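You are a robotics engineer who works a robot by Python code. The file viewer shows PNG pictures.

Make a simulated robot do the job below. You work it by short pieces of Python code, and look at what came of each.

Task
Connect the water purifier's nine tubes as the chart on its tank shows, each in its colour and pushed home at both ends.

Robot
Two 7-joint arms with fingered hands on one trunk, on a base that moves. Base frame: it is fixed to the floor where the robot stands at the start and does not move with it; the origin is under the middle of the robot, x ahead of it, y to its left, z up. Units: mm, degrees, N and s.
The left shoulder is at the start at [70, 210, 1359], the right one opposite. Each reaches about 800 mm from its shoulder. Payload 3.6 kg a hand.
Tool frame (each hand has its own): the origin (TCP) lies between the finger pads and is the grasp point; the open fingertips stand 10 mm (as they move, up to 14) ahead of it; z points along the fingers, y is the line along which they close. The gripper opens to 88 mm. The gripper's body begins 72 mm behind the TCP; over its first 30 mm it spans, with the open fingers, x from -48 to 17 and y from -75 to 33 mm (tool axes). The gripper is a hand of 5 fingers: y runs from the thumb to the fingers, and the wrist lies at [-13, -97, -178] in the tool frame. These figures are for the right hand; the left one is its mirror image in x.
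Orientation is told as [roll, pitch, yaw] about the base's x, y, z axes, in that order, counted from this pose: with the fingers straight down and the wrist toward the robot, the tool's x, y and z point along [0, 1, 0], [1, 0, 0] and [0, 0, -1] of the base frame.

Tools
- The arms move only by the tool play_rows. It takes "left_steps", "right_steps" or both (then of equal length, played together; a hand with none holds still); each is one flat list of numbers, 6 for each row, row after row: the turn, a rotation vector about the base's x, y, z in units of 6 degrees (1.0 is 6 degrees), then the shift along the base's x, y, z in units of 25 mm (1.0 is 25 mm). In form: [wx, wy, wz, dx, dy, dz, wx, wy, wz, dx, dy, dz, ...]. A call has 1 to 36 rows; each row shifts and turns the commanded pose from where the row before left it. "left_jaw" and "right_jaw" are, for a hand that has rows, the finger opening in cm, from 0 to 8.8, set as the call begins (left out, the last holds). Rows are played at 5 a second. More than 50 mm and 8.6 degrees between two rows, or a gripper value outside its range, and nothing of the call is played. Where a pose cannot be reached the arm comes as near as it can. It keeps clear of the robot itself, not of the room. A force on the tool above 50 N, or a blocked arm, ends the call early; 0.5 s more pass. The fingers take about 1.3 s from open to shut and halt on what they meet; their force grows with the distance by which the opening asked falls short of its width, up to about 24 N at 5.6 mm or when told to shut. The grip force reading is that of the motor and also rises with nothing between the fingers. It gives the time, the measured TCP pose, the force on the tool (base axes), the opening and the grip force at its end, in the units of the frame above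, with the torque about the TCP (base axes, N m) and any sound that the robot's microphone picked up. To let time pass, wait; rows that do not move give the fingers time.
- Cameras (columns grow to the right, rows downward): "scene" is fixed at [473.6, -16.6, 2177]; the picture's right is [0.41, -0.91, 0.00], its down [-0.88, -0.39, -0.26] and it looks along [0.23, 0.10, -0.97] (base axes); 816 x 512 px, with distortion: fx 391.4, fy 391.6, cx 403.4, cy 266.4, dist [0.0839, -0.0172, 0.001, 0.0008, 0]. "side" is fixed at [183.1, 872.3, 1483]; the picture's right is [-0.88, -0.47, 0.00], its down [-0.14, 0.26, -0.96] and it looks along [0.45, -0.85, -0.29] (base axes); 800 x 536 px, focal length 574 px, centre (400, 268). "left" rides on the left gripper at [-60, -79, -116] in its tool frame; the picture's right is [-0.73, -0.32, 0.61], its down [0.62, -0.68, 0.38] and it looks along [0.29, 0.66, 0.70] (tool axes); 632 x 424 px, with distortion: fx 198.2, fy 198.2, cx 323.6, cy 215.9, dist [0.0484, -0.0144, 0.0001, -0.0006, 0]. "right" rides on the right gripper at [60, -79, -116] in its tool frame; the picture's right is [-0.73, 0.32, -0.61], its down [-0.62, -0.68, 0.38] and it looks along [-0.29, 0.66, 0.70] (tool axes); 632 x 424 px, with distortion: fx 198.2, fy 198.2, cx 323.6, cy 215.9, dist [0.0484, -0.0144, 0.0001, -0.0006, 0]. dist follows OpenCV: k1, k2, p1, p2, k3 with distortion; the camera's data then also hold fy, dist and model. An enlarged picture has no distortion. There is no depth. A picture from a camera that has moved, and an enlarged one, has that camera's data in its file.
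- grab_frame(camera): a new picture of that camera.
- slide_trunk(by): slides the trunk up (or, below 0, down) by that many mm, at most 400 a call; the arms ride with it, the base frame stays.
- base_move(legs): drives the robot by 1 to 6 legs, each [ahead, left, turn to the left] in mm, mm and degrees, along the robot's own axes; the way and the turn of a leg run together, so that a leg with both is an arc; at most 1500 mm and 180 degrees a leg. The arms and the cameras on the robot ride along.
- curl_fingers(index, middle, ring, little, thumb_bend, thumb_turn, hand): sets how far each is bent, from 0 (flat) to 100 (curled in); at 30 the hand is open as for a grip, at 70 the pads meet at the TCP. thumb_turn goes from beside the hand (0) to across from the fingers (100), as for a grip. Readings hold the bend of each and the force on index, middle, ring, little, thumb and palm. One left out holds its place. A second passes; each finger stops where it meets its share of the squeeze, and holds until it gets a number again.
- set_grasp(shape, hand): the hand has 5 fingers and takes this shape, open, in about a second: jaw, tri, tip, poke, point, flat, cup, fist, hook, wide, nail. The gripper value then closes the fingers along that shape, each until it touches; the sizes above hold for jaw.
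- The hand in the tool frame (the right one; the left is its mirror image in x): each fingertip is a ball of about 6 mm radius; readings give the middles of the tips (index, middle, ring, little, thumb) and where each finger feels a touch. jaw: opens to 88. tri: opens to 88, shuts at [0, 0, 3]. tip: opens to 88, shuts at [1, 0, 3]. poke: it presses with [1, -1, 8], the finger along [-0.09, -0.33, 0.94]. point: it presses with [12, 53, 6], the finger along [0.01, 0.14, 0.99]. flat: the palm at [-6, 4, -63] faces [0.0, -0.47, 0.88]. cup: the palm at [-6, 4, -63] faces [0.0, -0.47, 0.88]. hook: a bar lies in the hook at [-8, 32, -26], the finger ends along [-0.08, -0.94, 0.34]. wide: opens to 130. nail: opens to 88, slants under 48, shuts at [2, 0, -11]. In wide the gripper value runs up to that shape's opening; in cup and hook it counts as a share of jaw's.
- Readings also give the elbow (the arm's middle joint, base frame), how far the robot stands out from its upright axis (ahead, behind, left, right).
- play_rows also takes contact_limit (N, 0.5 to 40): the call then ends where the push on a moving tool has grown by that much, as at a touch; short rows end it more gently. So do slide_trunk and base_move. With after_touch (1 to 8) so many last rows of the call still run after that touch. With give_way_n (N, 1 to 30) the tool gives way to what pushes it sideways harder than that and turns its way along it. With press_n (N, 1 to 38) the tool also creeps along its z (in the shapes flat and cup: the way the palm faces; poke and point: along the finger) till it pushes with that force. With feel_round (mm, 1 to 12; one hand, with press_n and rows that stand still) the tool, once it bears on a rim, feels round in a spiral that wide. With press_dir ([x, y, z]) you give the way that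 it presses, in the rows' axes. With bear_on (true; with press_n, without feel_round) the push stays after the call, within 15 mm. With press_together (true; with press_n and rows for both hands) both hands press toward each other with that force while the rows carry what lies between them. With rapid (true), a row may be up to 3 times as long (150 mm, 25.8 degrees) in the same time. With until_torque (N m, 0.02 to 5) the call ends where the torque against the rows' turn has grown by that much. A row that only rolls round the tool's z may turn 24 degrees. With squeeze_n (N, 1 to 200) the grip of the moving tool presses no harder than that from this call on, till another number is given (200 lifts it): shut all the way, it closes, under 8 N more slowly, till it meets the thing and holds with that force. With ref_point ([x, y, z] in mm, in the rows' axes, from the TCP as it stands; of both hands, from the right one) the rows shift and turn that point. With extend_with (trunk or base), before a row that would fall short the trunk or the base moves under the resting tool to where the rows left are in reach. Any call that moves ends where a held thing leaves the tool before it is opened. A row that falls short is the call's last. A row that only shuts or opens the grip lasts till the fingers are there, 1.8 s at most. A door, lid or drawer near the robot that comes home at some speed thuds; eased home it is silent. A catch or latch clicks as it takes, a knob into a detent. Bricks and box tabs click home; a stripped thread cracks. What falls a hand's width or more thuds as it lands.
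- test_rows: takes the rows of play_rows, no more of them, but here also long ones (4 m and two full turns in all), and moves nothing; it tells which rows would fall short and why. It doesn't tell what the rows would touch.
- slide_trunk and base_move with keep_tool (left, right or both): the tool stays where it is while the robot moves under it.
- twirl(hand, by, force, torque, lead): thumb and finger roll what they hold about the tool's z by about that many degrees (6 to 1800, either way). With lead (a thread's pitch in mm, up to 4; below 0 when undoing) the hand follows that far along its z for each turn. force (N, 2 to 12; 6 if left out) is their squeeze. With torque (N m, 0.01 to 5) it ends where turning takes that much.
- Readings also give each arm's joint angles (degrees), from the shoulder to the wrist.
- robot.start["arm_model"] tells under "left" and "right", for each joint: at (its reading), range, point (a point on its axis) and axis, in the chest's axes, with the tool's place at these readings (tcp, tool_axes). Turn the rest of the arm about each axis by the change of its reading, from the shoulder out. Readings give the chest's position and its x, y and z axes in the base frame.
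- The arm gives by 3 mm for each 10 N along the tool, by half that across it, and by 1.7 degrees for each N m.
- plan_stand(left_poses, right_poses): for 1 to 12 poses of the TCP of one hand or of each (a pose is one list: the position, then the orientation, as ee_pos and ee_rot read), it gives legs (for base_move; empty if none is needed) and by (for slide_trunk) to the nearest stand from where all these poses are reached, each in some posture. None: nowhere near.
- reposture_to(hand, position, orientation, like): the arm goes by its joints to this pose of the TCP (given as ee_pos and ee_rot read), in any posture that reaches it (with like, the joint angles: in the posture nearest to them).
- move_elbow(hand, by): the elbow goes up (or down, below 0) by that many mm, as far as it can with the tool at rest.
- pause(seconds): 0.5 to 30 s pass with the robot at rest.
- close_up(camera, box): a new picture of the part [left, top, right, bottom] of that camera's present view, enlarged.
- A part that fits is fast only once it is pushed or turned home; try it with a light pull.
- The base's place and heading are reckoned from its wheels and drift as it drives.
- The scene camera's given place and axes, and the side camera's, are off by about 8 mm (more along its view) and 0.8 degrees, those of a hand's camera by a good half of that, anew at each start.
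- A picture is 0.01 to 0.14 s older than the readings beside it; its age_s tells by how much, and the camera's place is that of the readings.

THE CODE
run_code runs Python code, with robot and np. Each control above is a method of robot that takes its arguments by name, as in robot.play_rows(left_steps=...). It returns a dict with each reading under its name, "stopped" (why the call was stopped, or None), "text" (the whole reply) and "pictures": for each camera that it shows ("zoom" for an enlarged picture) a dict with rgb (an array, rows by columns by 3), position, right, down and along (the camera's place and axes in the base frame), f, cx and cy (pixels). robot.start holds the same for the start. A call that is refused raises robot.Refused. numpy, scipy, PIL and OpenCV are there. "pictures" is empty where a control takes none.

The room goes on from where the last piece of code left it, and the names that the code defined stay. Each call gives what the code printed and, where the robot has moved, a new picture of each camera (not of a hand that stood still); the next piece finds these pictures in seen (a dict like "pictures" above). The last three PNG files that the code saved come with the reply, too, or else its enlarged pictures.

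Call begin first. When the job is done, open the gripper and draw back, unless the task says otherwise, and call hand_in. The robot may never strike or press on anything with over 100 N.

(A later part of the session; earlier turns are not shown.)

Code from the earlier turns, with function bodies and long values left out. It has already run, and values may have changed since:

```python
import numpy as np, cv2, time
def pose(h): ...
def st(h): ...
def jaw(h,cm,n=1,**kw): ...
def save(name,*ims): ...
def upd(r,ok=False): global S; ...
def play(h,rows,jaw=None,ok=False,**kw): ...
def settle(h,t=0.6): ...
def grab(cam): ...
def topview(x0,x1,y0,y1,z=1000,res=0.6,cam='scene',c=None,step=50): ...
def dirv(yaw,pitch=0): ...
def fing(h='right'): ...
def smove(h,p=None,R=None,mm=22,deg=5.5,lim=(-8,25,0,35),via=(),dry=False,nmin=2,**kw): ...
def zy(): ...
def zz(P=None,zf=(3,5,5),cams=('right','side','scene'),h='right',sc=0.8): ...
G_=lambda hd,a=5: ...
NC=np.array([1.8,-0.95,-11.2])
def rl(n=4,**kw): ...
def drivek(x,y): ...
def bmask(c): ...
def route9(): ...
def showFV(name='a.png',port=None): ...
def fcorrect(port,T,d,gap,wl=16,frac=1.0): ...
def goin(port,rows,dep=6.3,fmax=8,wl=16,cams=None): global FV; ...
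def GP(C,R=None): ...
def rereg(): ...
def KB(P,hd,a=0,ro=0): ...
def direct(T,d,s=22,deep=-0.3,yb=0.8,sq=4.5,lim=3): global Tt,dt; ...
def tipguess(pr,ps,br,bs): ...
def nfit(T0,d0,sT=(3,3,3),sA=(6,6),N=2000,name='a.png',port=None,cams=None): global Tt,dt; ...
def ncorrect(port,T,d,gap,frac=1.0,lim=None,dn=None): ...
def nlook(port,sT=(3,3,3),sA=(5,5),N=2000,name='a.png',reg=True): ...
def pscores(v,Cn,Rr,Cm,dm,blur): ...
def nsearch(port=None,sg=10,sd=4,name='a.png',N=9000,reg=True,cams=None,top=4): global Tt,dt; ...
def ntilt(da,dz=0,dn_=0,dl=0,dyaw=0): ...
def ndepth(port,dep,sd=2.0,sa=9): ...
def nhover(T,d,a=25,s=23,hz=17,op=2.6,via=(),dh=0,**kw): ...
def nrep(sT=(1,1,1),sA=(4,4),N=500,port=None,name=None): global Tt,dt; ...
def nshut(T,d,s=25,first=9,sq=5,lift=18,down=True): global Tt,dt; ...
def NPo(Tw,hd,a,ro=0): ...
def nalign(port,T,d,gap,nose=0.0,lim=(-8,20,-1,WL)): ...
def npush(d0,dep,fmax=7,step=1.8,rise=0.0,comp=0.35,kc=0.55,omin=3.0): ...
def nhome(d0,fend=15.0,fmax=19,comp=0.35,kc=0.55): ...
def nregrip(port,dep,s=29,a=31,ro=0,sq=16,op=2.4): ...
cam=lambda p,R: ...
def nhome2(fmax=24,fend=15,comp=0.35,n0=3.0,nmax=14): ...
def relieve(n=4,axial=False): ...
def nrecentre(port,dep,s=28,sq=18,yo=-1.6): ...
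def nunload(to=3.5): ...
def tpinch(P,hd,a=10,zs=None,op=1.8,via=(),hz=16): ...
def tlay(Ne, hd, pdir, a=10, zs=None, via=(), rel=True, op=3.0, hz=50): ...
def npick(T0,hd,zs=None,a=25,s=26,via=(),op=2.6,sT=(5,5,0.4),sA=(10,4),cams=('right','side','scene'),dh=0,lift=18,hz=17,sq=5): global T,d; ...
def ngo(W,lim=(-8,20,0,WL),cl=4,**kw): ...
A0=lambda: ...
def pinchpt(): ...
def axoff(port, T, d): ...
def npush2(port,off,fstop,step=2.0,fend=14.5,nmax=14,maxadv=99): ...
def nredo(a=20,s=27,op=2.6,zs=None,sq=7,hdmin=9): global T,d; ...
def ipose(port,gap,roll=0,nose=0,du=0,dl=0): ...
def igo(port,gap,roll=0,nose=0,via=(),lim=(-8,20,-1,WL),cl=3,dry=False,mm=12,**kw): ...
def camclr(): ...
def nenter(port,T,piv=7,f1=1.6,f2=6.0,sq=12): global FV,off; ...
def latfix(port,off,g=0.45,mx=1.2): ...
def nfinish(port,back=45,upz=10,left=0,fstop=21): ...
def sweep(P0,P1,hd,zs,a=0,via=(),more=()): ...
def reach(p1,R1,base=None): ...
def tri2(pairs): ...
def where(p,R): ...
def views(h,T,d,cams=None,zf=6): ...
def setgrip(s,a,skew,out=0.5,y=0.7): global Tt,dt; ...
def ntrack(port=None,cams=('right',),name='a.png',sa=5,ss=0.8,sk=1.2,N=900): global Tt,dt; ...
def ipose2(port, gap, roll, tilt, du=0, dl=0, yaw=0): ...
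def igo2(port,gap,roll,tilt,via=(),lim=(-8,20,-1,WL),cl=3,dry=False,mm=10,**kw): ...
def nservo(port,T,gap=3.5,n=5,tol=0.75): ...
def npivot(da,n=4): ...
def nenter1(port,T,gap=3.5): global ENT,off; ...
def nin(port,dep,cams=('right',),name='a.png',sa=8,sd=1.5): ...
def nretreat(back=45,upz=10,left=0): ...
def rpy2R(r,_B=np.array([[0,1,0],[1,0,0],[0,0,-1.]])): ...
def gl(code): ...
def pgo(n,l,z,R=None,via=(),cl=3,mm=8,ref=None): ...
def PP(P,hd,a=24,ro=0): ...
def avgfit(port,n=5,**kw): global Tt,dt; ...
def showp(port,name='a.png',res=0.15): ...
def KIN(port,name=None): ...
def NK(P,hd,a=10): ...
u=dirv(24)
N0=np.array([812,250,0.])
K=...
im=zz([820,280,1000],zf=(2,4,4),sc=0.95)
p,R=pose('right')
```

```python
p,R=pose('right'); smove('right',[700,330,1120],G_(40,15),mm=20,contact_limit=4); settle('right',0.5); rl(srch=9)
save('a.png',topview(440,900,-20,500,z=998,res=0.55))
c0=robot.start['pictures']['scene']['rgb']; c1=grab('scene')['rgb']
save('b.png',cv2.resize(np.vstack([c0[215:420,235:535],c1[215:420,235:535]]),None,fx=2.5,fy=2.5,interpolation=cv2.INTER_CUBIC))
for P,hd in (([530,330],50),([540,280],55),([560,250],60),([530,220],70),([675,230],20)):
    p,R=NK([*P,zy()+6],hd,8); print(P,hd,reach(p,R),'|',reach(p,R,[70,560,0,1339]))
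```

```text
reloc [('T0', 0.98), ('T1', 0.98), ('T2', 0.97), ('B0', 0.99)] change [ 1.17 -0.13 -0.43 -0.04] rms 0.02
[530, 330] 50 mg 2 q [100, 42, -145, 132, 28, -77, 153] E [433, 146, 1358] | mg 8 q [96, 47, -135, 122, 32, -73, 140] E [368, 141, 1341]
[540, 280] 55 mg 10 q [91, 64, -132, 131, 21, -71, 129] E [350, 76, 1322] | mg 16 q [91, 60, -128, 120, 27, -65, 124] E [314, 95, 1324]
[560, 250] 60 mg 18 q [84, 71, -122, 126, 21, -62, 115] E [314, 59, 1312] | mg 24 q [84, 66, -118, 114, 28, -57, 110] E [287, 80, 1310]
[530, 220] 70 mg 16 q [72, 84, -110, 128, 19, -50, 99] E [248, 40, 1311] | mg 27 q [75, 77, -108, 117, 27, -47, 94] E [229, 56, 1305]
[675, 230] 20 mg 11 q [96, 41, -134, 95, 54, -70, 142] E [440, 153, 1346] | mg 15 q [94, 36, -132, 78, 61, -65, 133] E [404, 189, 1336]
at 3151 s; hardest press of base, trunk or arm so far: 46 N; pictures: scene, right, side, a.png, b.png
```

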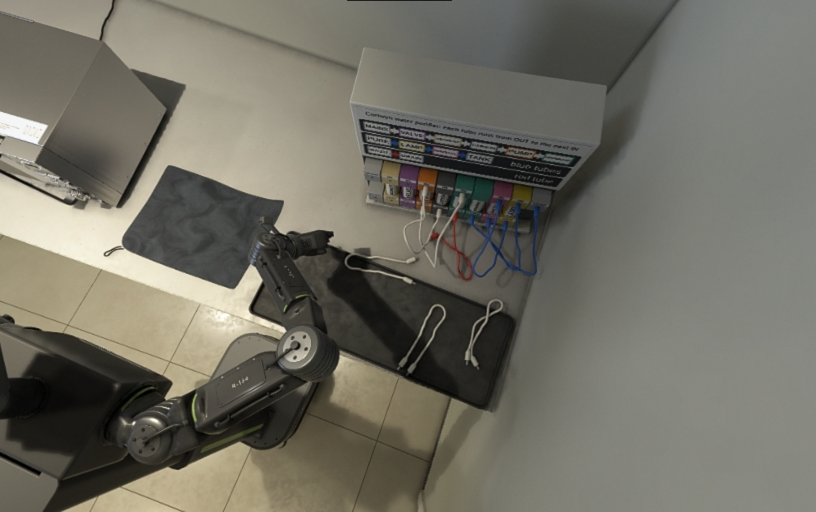

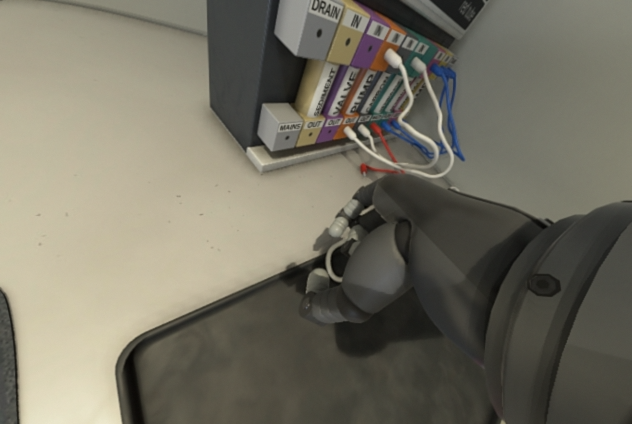

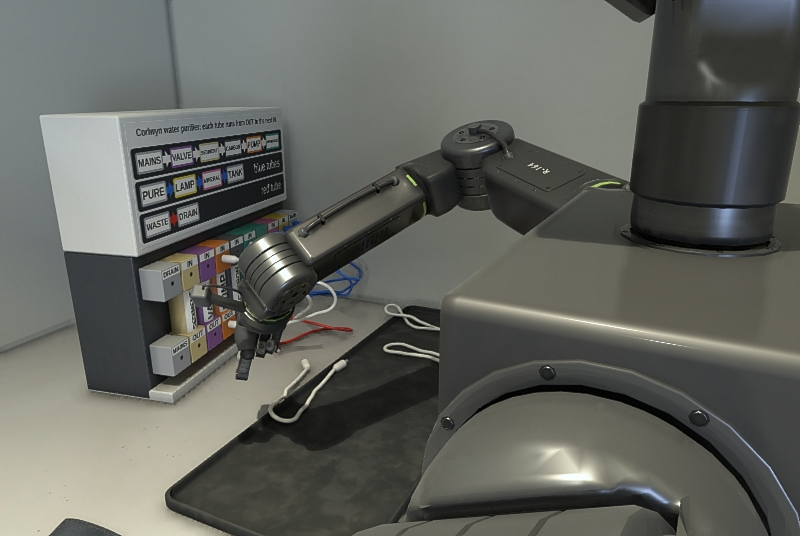

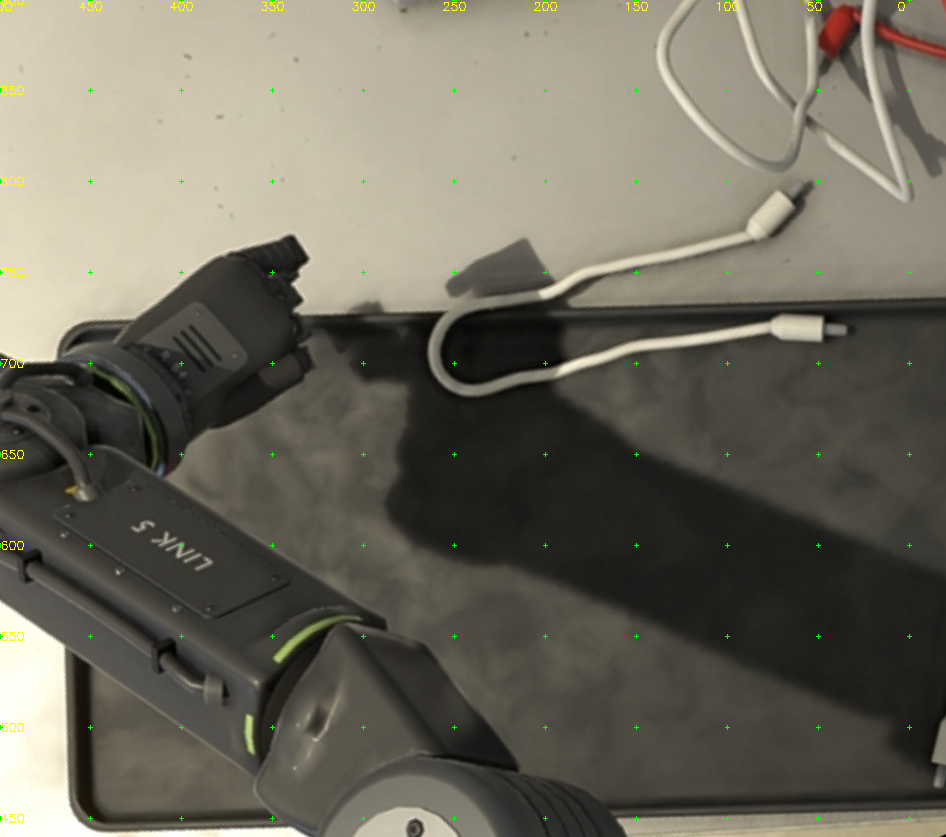

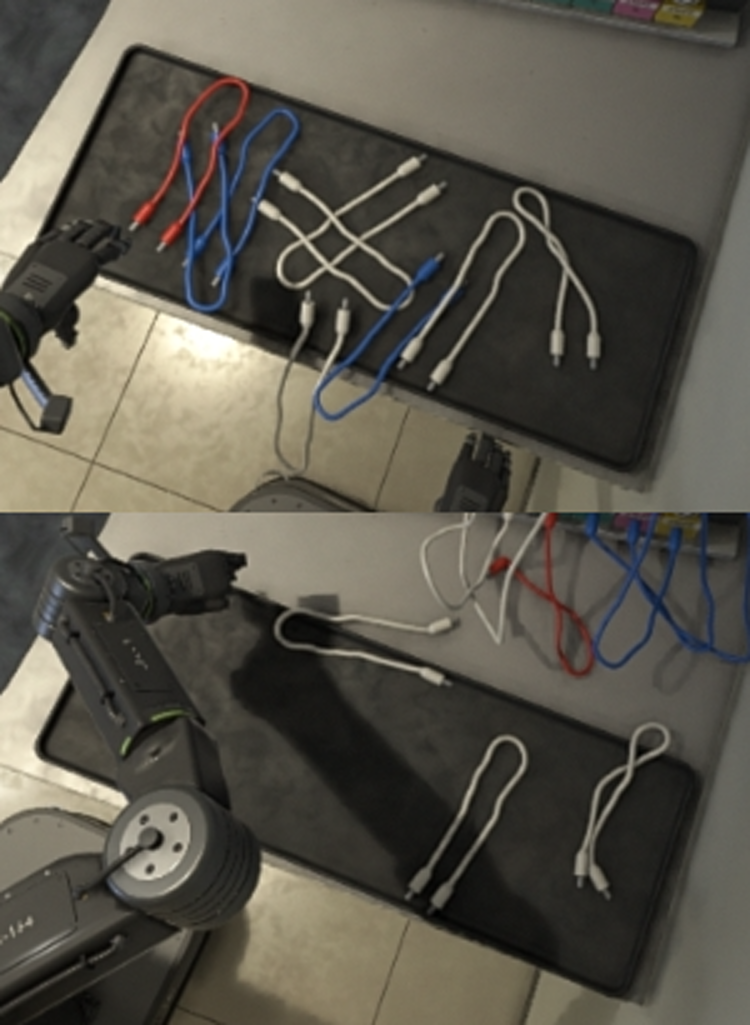

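```python
tpinch([695,257],25,a=8,zs=zy(),op=1.8)
play('right',[[0,0,0,0,0,8/25]]*3+[[0]*6]*2); fing()
save('a.png',*zz([700,240,1010],zf=(2.5,5,5),sc=0.95))
```

```text
>> stopped in row 9 (right hand): the force on the tool changed by as much as was asked; the commanded pose now lies on the row's line, as far along as the tool got
  NC [ 1.5  -1.04  2.13]
  tips [[5.6, 1.0, -11.1], [-7.5, -3.0, -45.9], [1.5, -11.9, -12.1]] touch [[-2.3, -7.4, -6.0]] f [0.0, 0.0, 0.0, 0.1, 2.6, 0.0] open 0.1 grip 5.5 t 3162.2
  tips [[3.8, 1.8, -9.8], [-7.5, -3.0, -45.9], [2.0, -11.2, -12.6]] touch [] f [0.1, 0.1, 0.0, 0.0, 0.0, 0.0] open 0.1 grip 2.9 t 3163.5
at 3164 s; hardest press of base, trunk or arm so far: 46 N; pictures: scene, right, side, a.png
```

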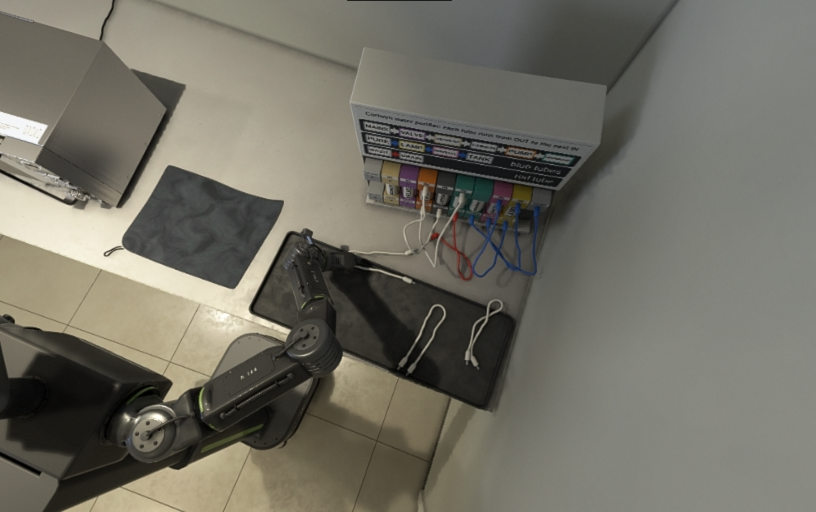

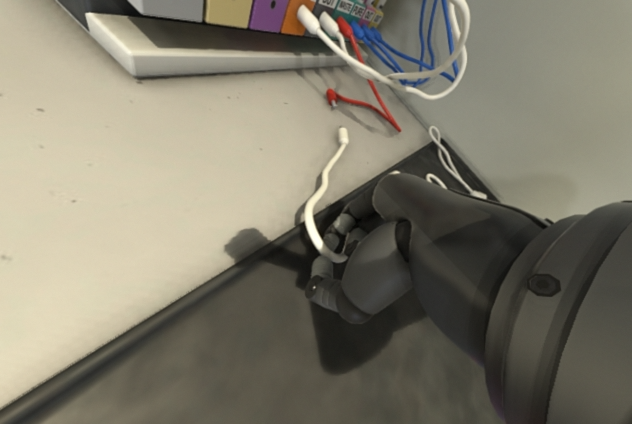

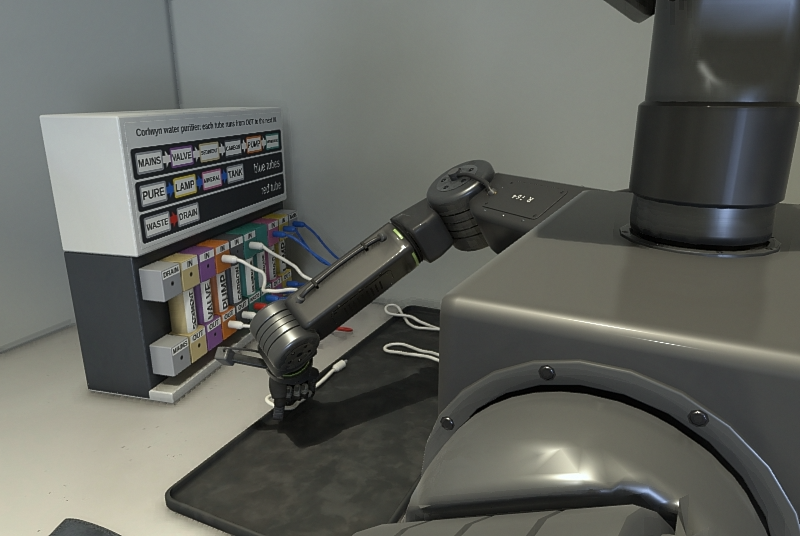

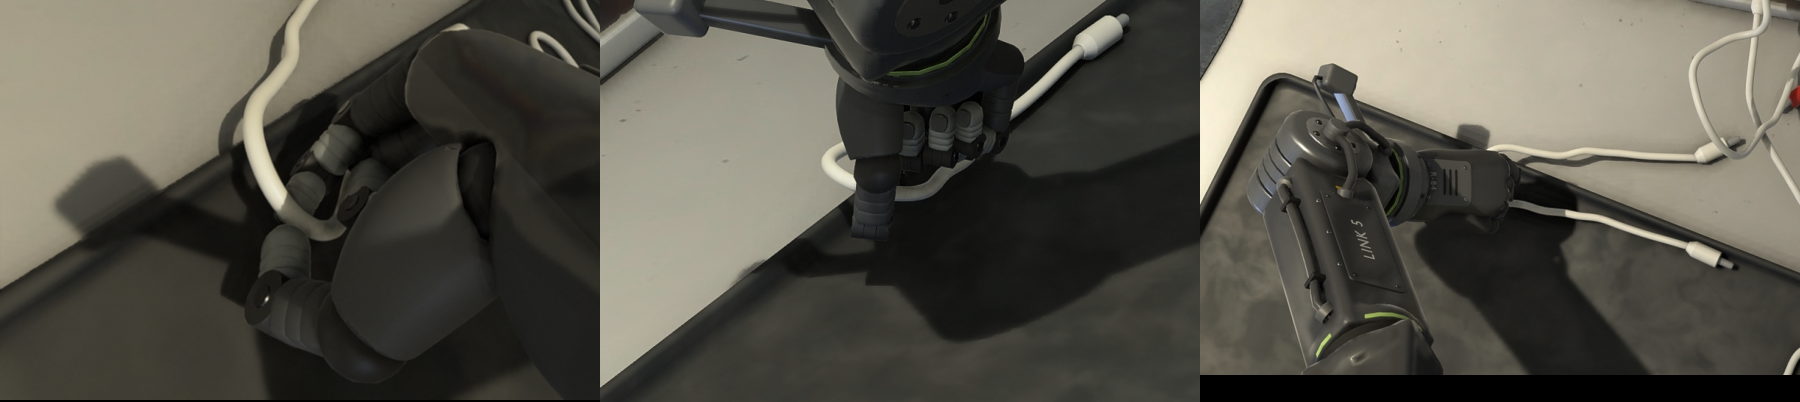

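```python
K=[NK([670,262,1045],32,8),NK([600,275,1045],45,8),NK([545,285,1025],55,8),NK([535,287,1010],56,8)]
smove('right',*K[-1],via=K[:-1],mm=14,contact_limit=4); settle('right',0.5); fing()
save('a.png',topview(440,900,-20,500,z=998,res=0.7))
```

```text
tips [[3.2, 2.0, -10.9], [-7.4, -3.8, -44.9], [2.0, -11.2, -12.6]] touch [] f [0.1, 0.1, 0.0, 0.0, 0.0, 0.0] open 0.1 grip 3.5 t 3172.1
at 3172 s; hardest press of base, trunk or arm so far: 46 N; pictures: scene, right, side, a.png
```

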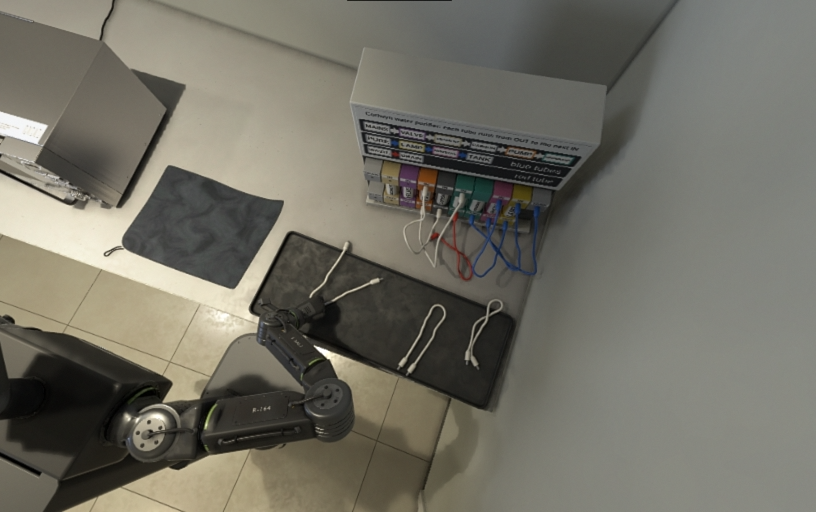

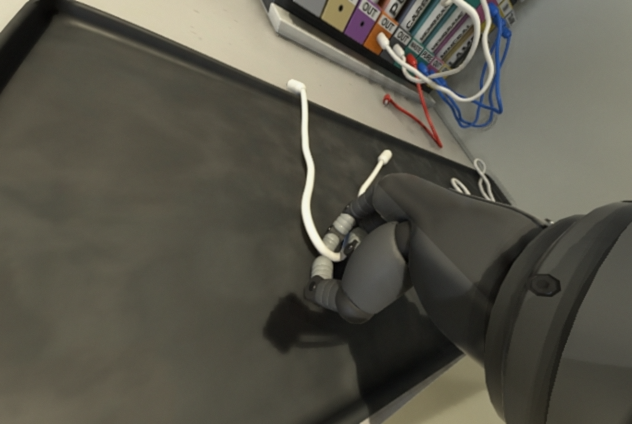

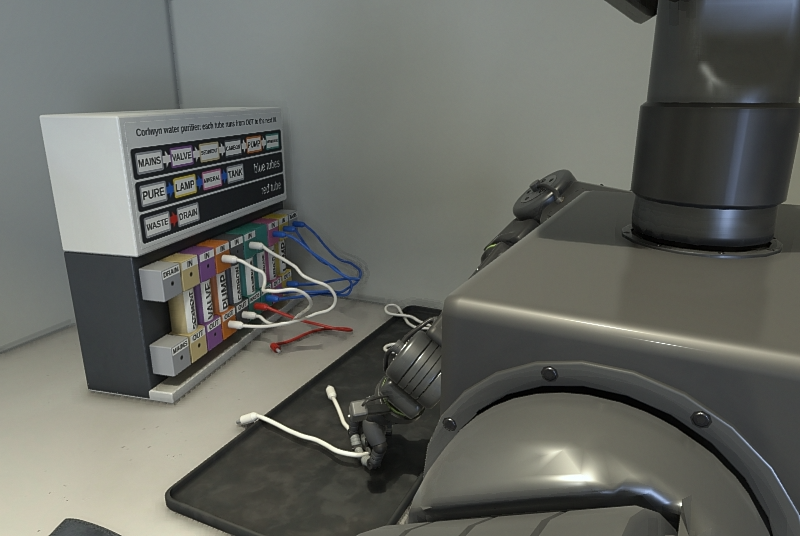

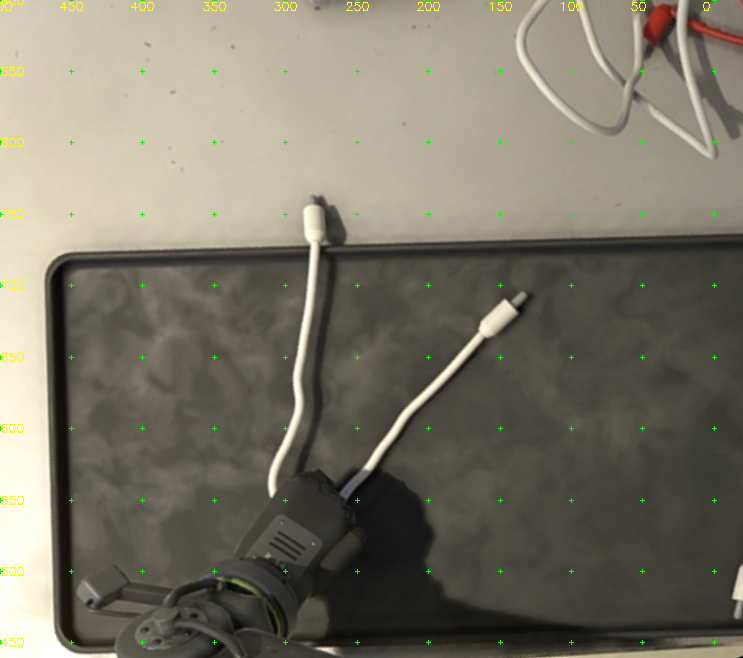

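```python
K=[NK([520,250,1016],66,8),NK([502,200,1016],82,8)]
smove('right',*K[-1],via=K[:-1],mm=12,contact_limit=4); settle('right',0.5); save('b.png',topview(440,900,-20,500,z=998,res=0.9))
jaw('right',1.6,2); jaw('right',3.2,3); p,R=pose('right'); smove('right',p+[0,0,60],mm=12,contact_limit=3,ok=True); settle('right',0.5); fing()
save('a.png',topview(440,900,-20,500,z=998,res=0.7))
```

```text
tips [[1.3, 22.0, -11.1], [-6.8, -4.0, -39.7], [1.0, -23.4, -10.5]] touch [] f [0.0, 0.0, 0.0, 0.1, 0.0, 0.0] open 31.9 grip 0.1 t 3183.7
at 3184 s; hardest press of base, trunk or arm so far: 46 N; pictures: scene, right, side, b.png, a.png
```

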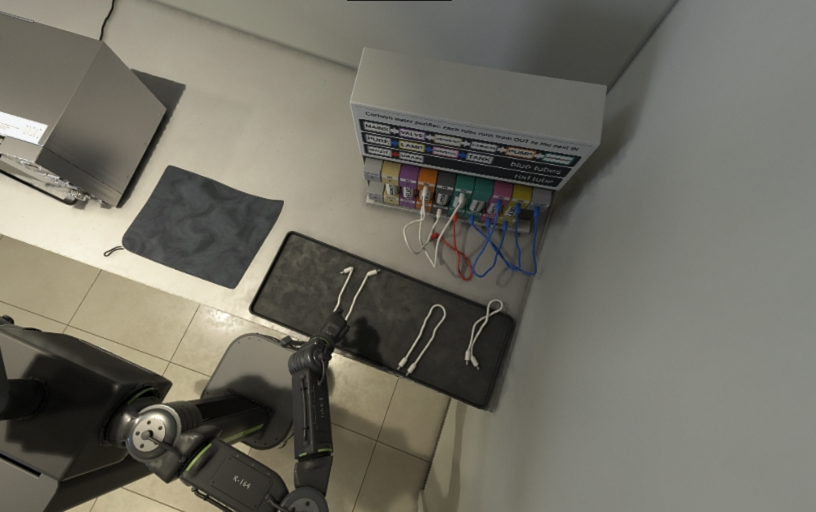

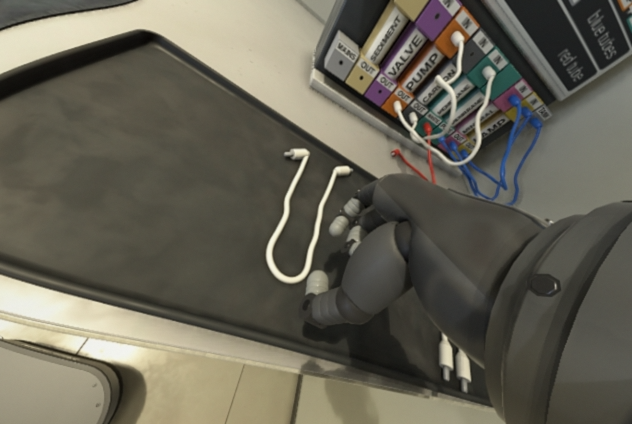

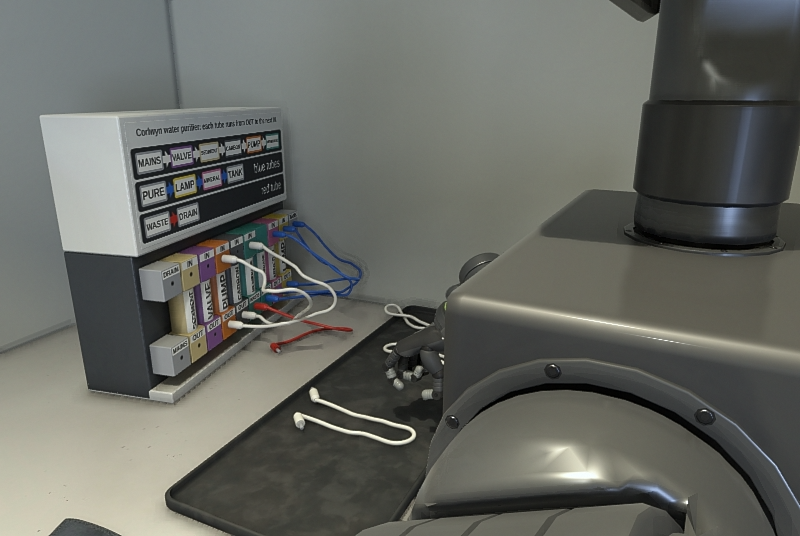

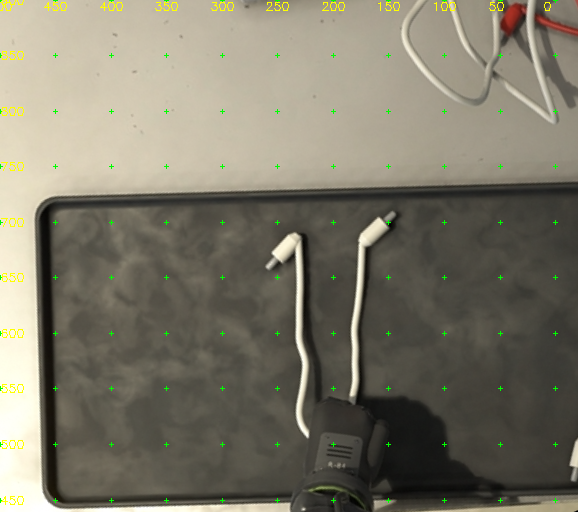

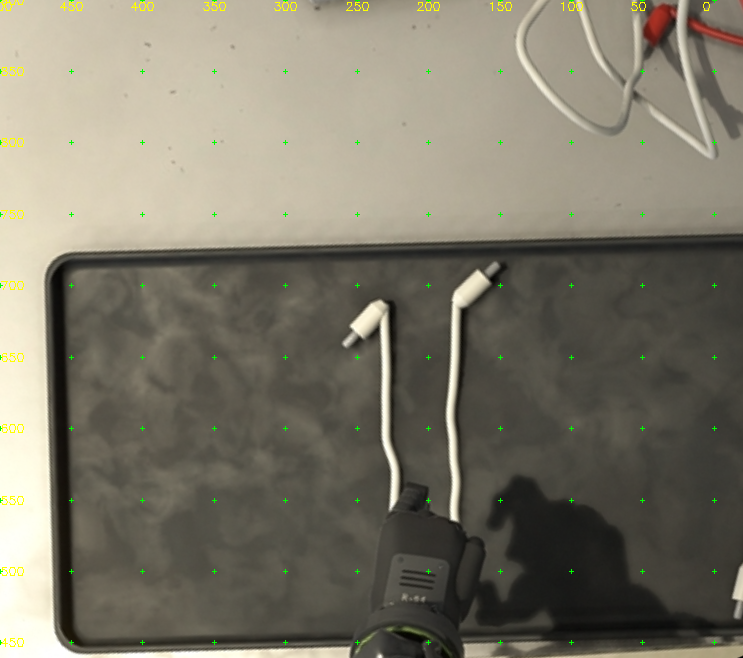

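```python
sweep([525,203],[484,105],85,zy(),more=[[497,195],[486,160]])
p,R=pose('right'); smove('right',[600,60,1130],G_(70,10),mm=20,contact_limit=4); settle('right',0.5)
save('a.png',topview(440,900,-20,500,z=998,res=0.7))
```

```text
>> stopped in row 9 (right hand): the force on the tool changed by as much as was asked; the commanded pose now lies on the row's line, as far along as the tool got
  tip height 7.4 [ 524.95  204.79 1000.2 ]
  off target by 3.6 mm 0.3 deg [-0.1  3.4  1.2]
at 3207 s; hardest press of base, trunk or arm so far: 46 N; pictures: scene, right, side, a.png
```

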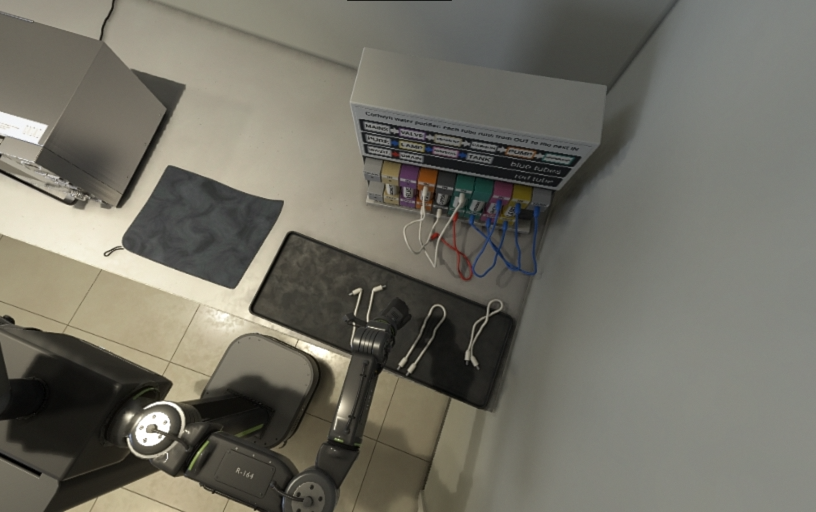

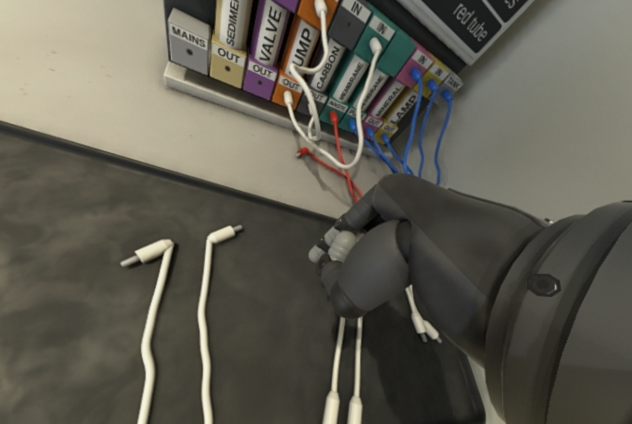

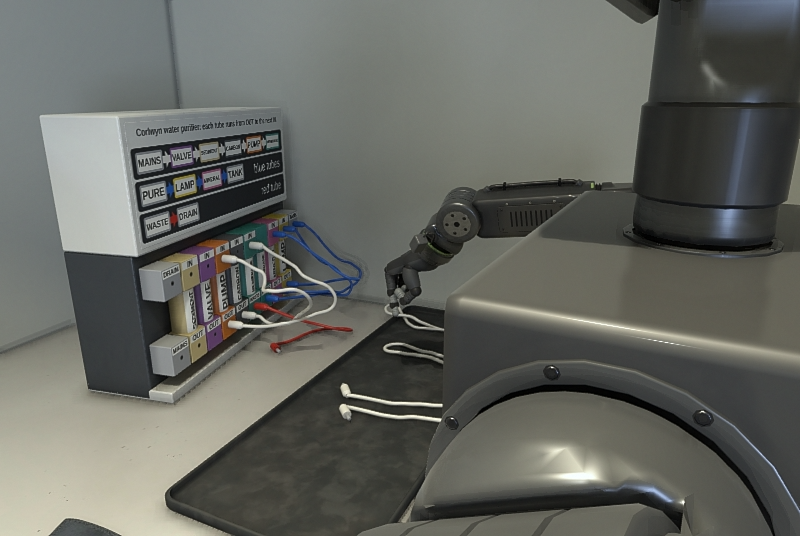

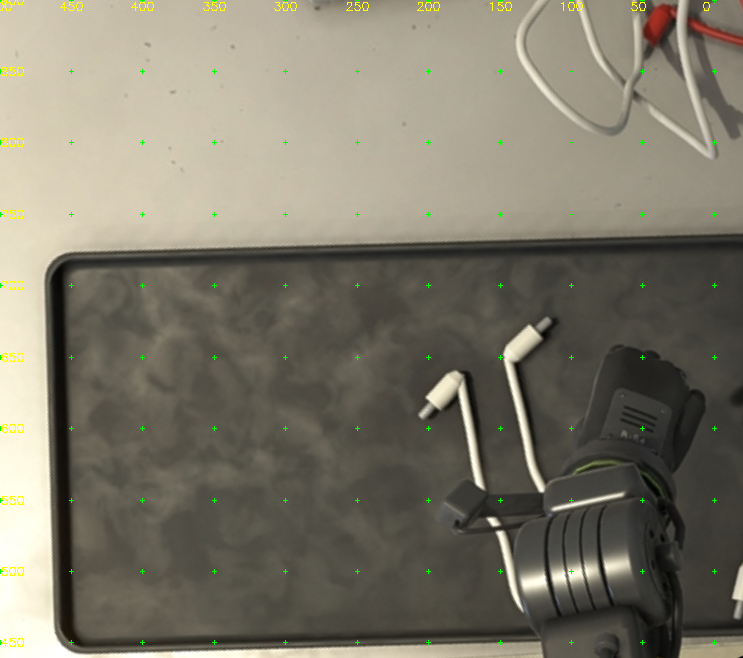

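```python
sweep([596,190],[640,211],75,zy(),more=[[615,203]])
p,R=pose('right'); smove('right',[680,150,1090],G_(70,15),mm=20,contact_limit=4); settle('right',0.5)
save('a.png',topview(440,800,20,350,z=998,res=0.5)); save('b.png',*zz([650,190,1000],zf=(2.5,5,5),sc=0.95))
```

```text
off target by 3.3 mm 0.4 deg [ 0.6  -3.19  0.29]
  >> stopped in row 6 (right hand): the force on the tool changed by as much as was asked; the commanded pose now lies on the row's line, as far along as the tool got
  tip height 8.3 [ 596.7   191.31 1001.1 ]
at 3227 s; hardest press of base, trunk or arm so far: 46 N; pictures: scene, right, side, a.png, b.png
```

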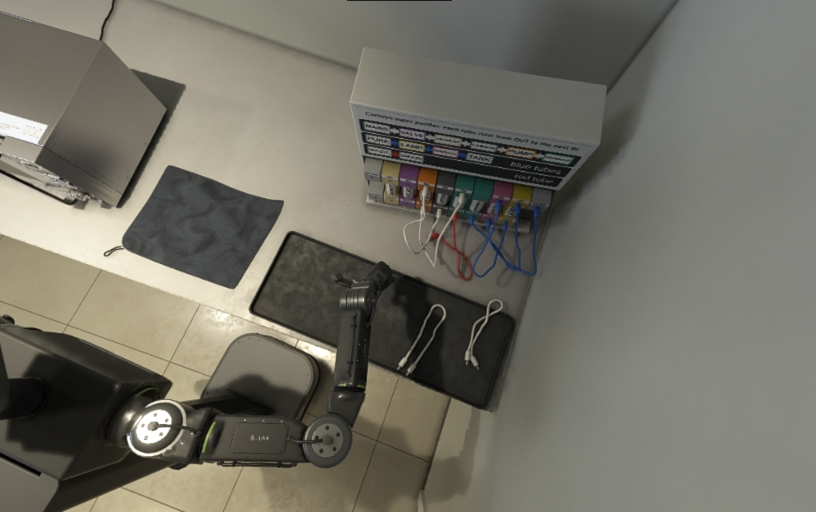

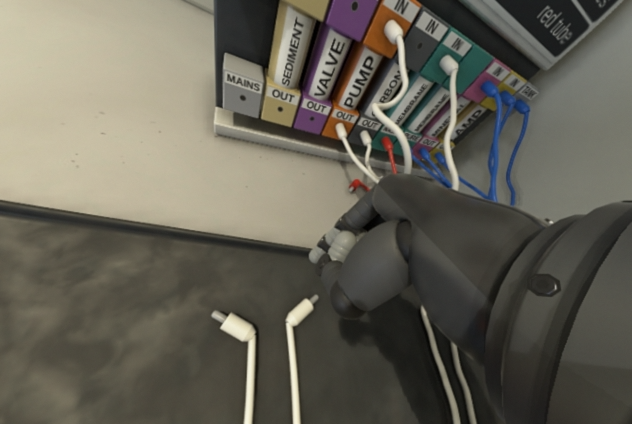

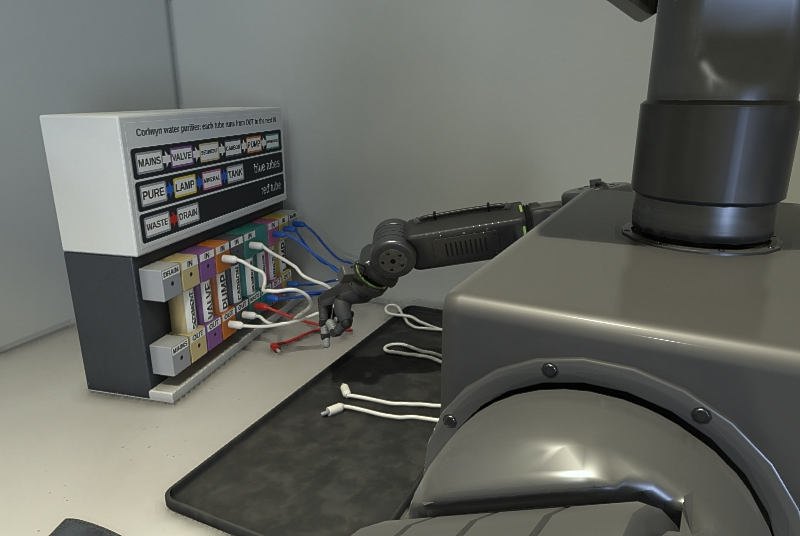

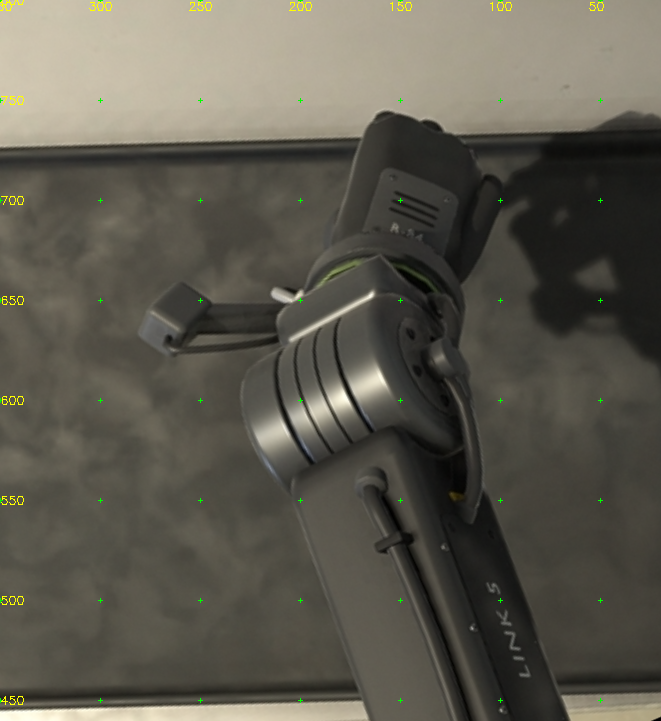

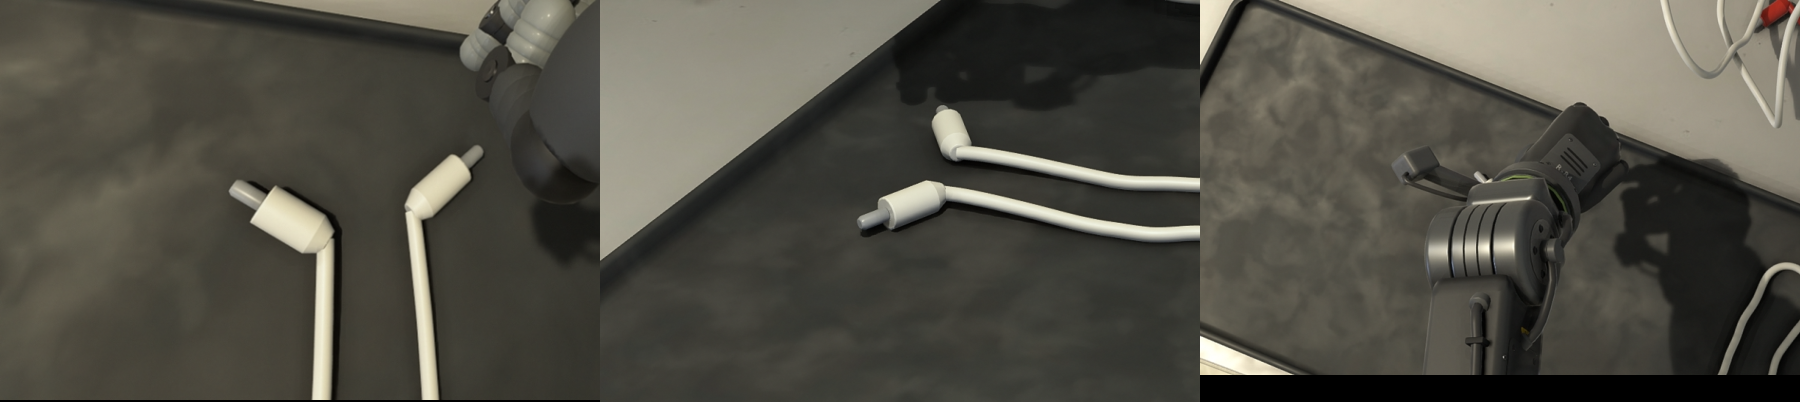

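```python
upd(robot.set_grasp(shape='nail',hand='right')); CAMS=('right','side')
T,d=npick([656,213],65,zy(),a=23,s=27,op=2.4,cams=('right','side'),sq=7,lift=0)
play('right',[[0]*6]*3,0,squeeze_n=9); play('right',[[0,0,0,0,0,6/25]]*3+[[0]*6]*2); fing(); T,d=nrep((1.5,1.5,1.5),(5,5),1200,name='a.png')
```

```text
fit T [654.53 212.23 999.39] d [0.41 0.91 0.  ] yaw 65.9 pitch 0.1 ['right 64/68/77', 'side 73/73/77']
fit T [655.76 213.1  998.89] d [ 0.41  0.91 -0.  ] yaw 65.6 pitch -0.1 ['right 55/60/77', 'side 54/56/77']
  >> stopped in row 8 (right hand): the force on the tool changed by as much as was asked; the commanded pose now lies on the row's line, as far along as the tool got
  NC-C [1.98 0.53 3.22] touch [[-31.1, 21.9, -28.7]] [0.0, 0.1, 0.6, 0.0, 0.0, 0.0]
  tips [[3.4, 7.8, -10.9], [-7.1, -1.5, -48.8], [2.2, -13.9, -11.6]] touch [[3.3, 5.3, -11.0], [1.3, -9.6, -10.2]] f [5.8, 0.0, 0.1, 0.1, 7.9, 0.0] open 8.8 grip 6.8 t 3240.2
  t3240.2 s 24.7 out 4.3 y 3.5 a 22.2 skew 0.2 | I [  3.4   7.8 -10.9] T [  2.2 -13.9 -11.6] I 5.8 M 0.0 T 7.9 o 8.8
  tips [[2.3, 8.0, -10.5], [-6.7, -1.7, -46.4], [0.6, -14.3, -10.6]] touch [[3.8, 5.4, -10.5], [1.6, -9.2, -11.7]] f [4.8, 0.0, 0.0, 0.0, 4.9, 0.0] open 7.6 grip 3.7 t 3242.0
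  t3242.0 s 24.4 out 2.3 y 1.5 a 20.8 skew -1.7 | I [  2.3   8.  -10.5] T [  0.6 -14.3 -10.6] I 4.8 M 0.0 T 4.9 o 7.6
at 3242 s; hardest press of base, trunk or arm so far: 46 N; pictures: scene, right, side, b.png, a.png
```

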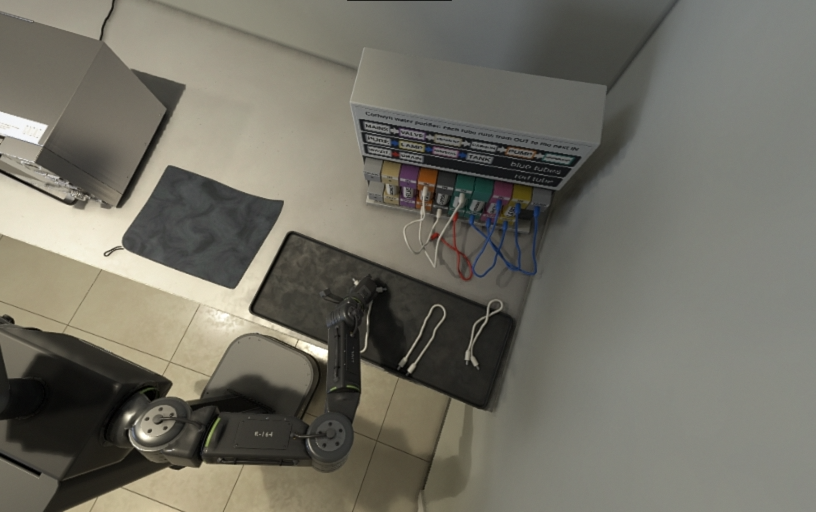

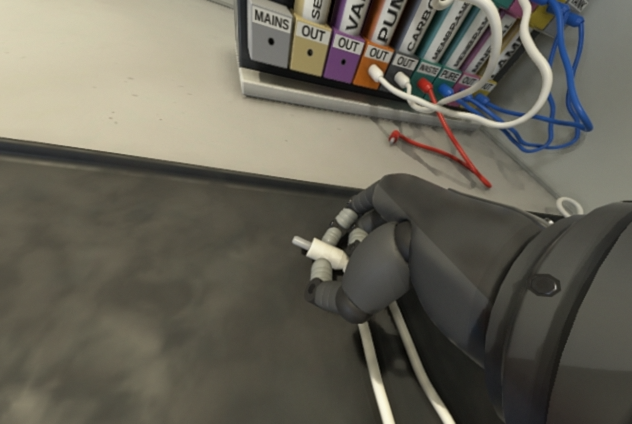

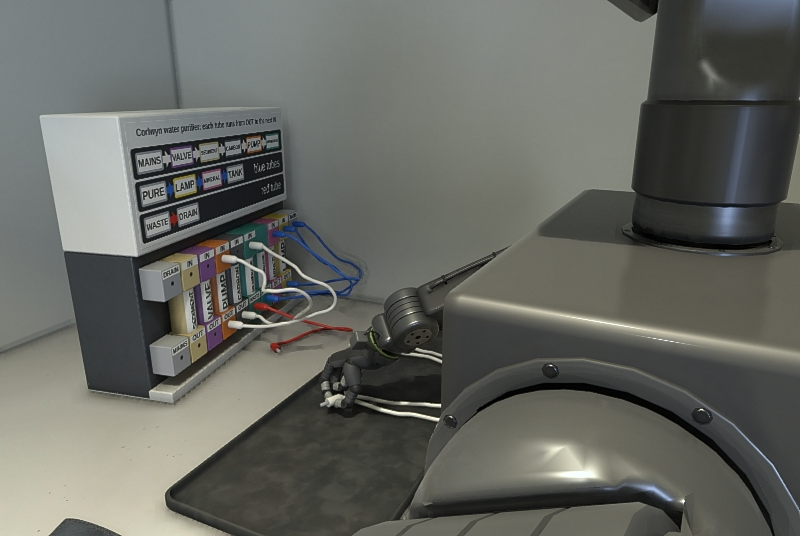

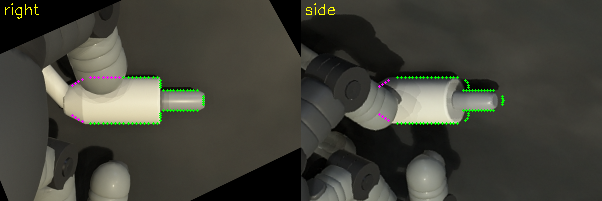

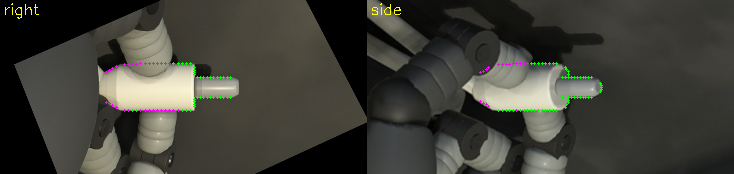

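```python
play('right',[[0]*6]*3,0,squeeze_n=11); fing(); port=('B',2)
ngo([(680,225,1045,55,22),(750,215,1062,30,23),(800,175,1062,15,24)],mm=14); fing()
drivek(224,495); rereg(); T,d=nrep((1,1,1),(4,4),900,port=port,name='a.png')
save('b.png',topview(440,950,-20,400,z=998,res=0.8))
```

```text
tips [[2.3, 8.0, -10.5], [-6.7, -2.5, -48.4], [0.9, -13.1, -11.9]] touch [[3.7, 4.8, -9.5], [1.7, -9.0, -11.0]] f [4.9, 0.0, 0.0, 0.1, 5.0, 0.1] open 7.6 grip 4.5 t 3242.7
  tips [[2.3, 8.0, -10.5], [-6.7, -2.5, -48.4], [0.9, -13.1, -11.9]] touch [[3.2, 5.5, -9.8], [2.3, -8.9, -10.7]] f [5.1, 0.1, 0.0, 0.1, 4.9, 0.0] open 7.6 grip 5.1 t 3250.8
base [220.2, 496.9, -0.6]
right t 3253.8 p [775.1, 168.0, 1054.0] rot [24.0, -0.5, -75.0] F [0.0, -0.8, -0.8] M [0.01, -0.03, 0.04] open 8.5 grip 4.5 
   q [86.2, 55.5, -108.9, 105.9, 37.9, -81.0, 146.5] elbow [480.5, 47.7, 1317.4]
reloc [('B0', 0.97), ('B1', 0.97), ('B2', 0.96)] change [-1.96  0.46  1.58 -0.03] rms 0.03
reloc [('B0', 0.98), ('B1', 0.98), ('B2', 0.96)] change [-0.02 -0.04  0.02 -0.02] rms 0.03
  t3253.8 s 25.5 out 1.5 y 2.3 a 18.5 skew 1.1 | I [  2.3   8.  -10.5] T [  3.1 -13.8 -12. ] I 5.1 M 0.1 T 4.9 o 8.5
     gap 119.3 left 48.36 up 6.57 nose left 2.0 up 5.5
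at 3257 s; hardest press of base, trunk or arm so far: 46 N; pictures: scene, right, left, side, a.png, b.png
```

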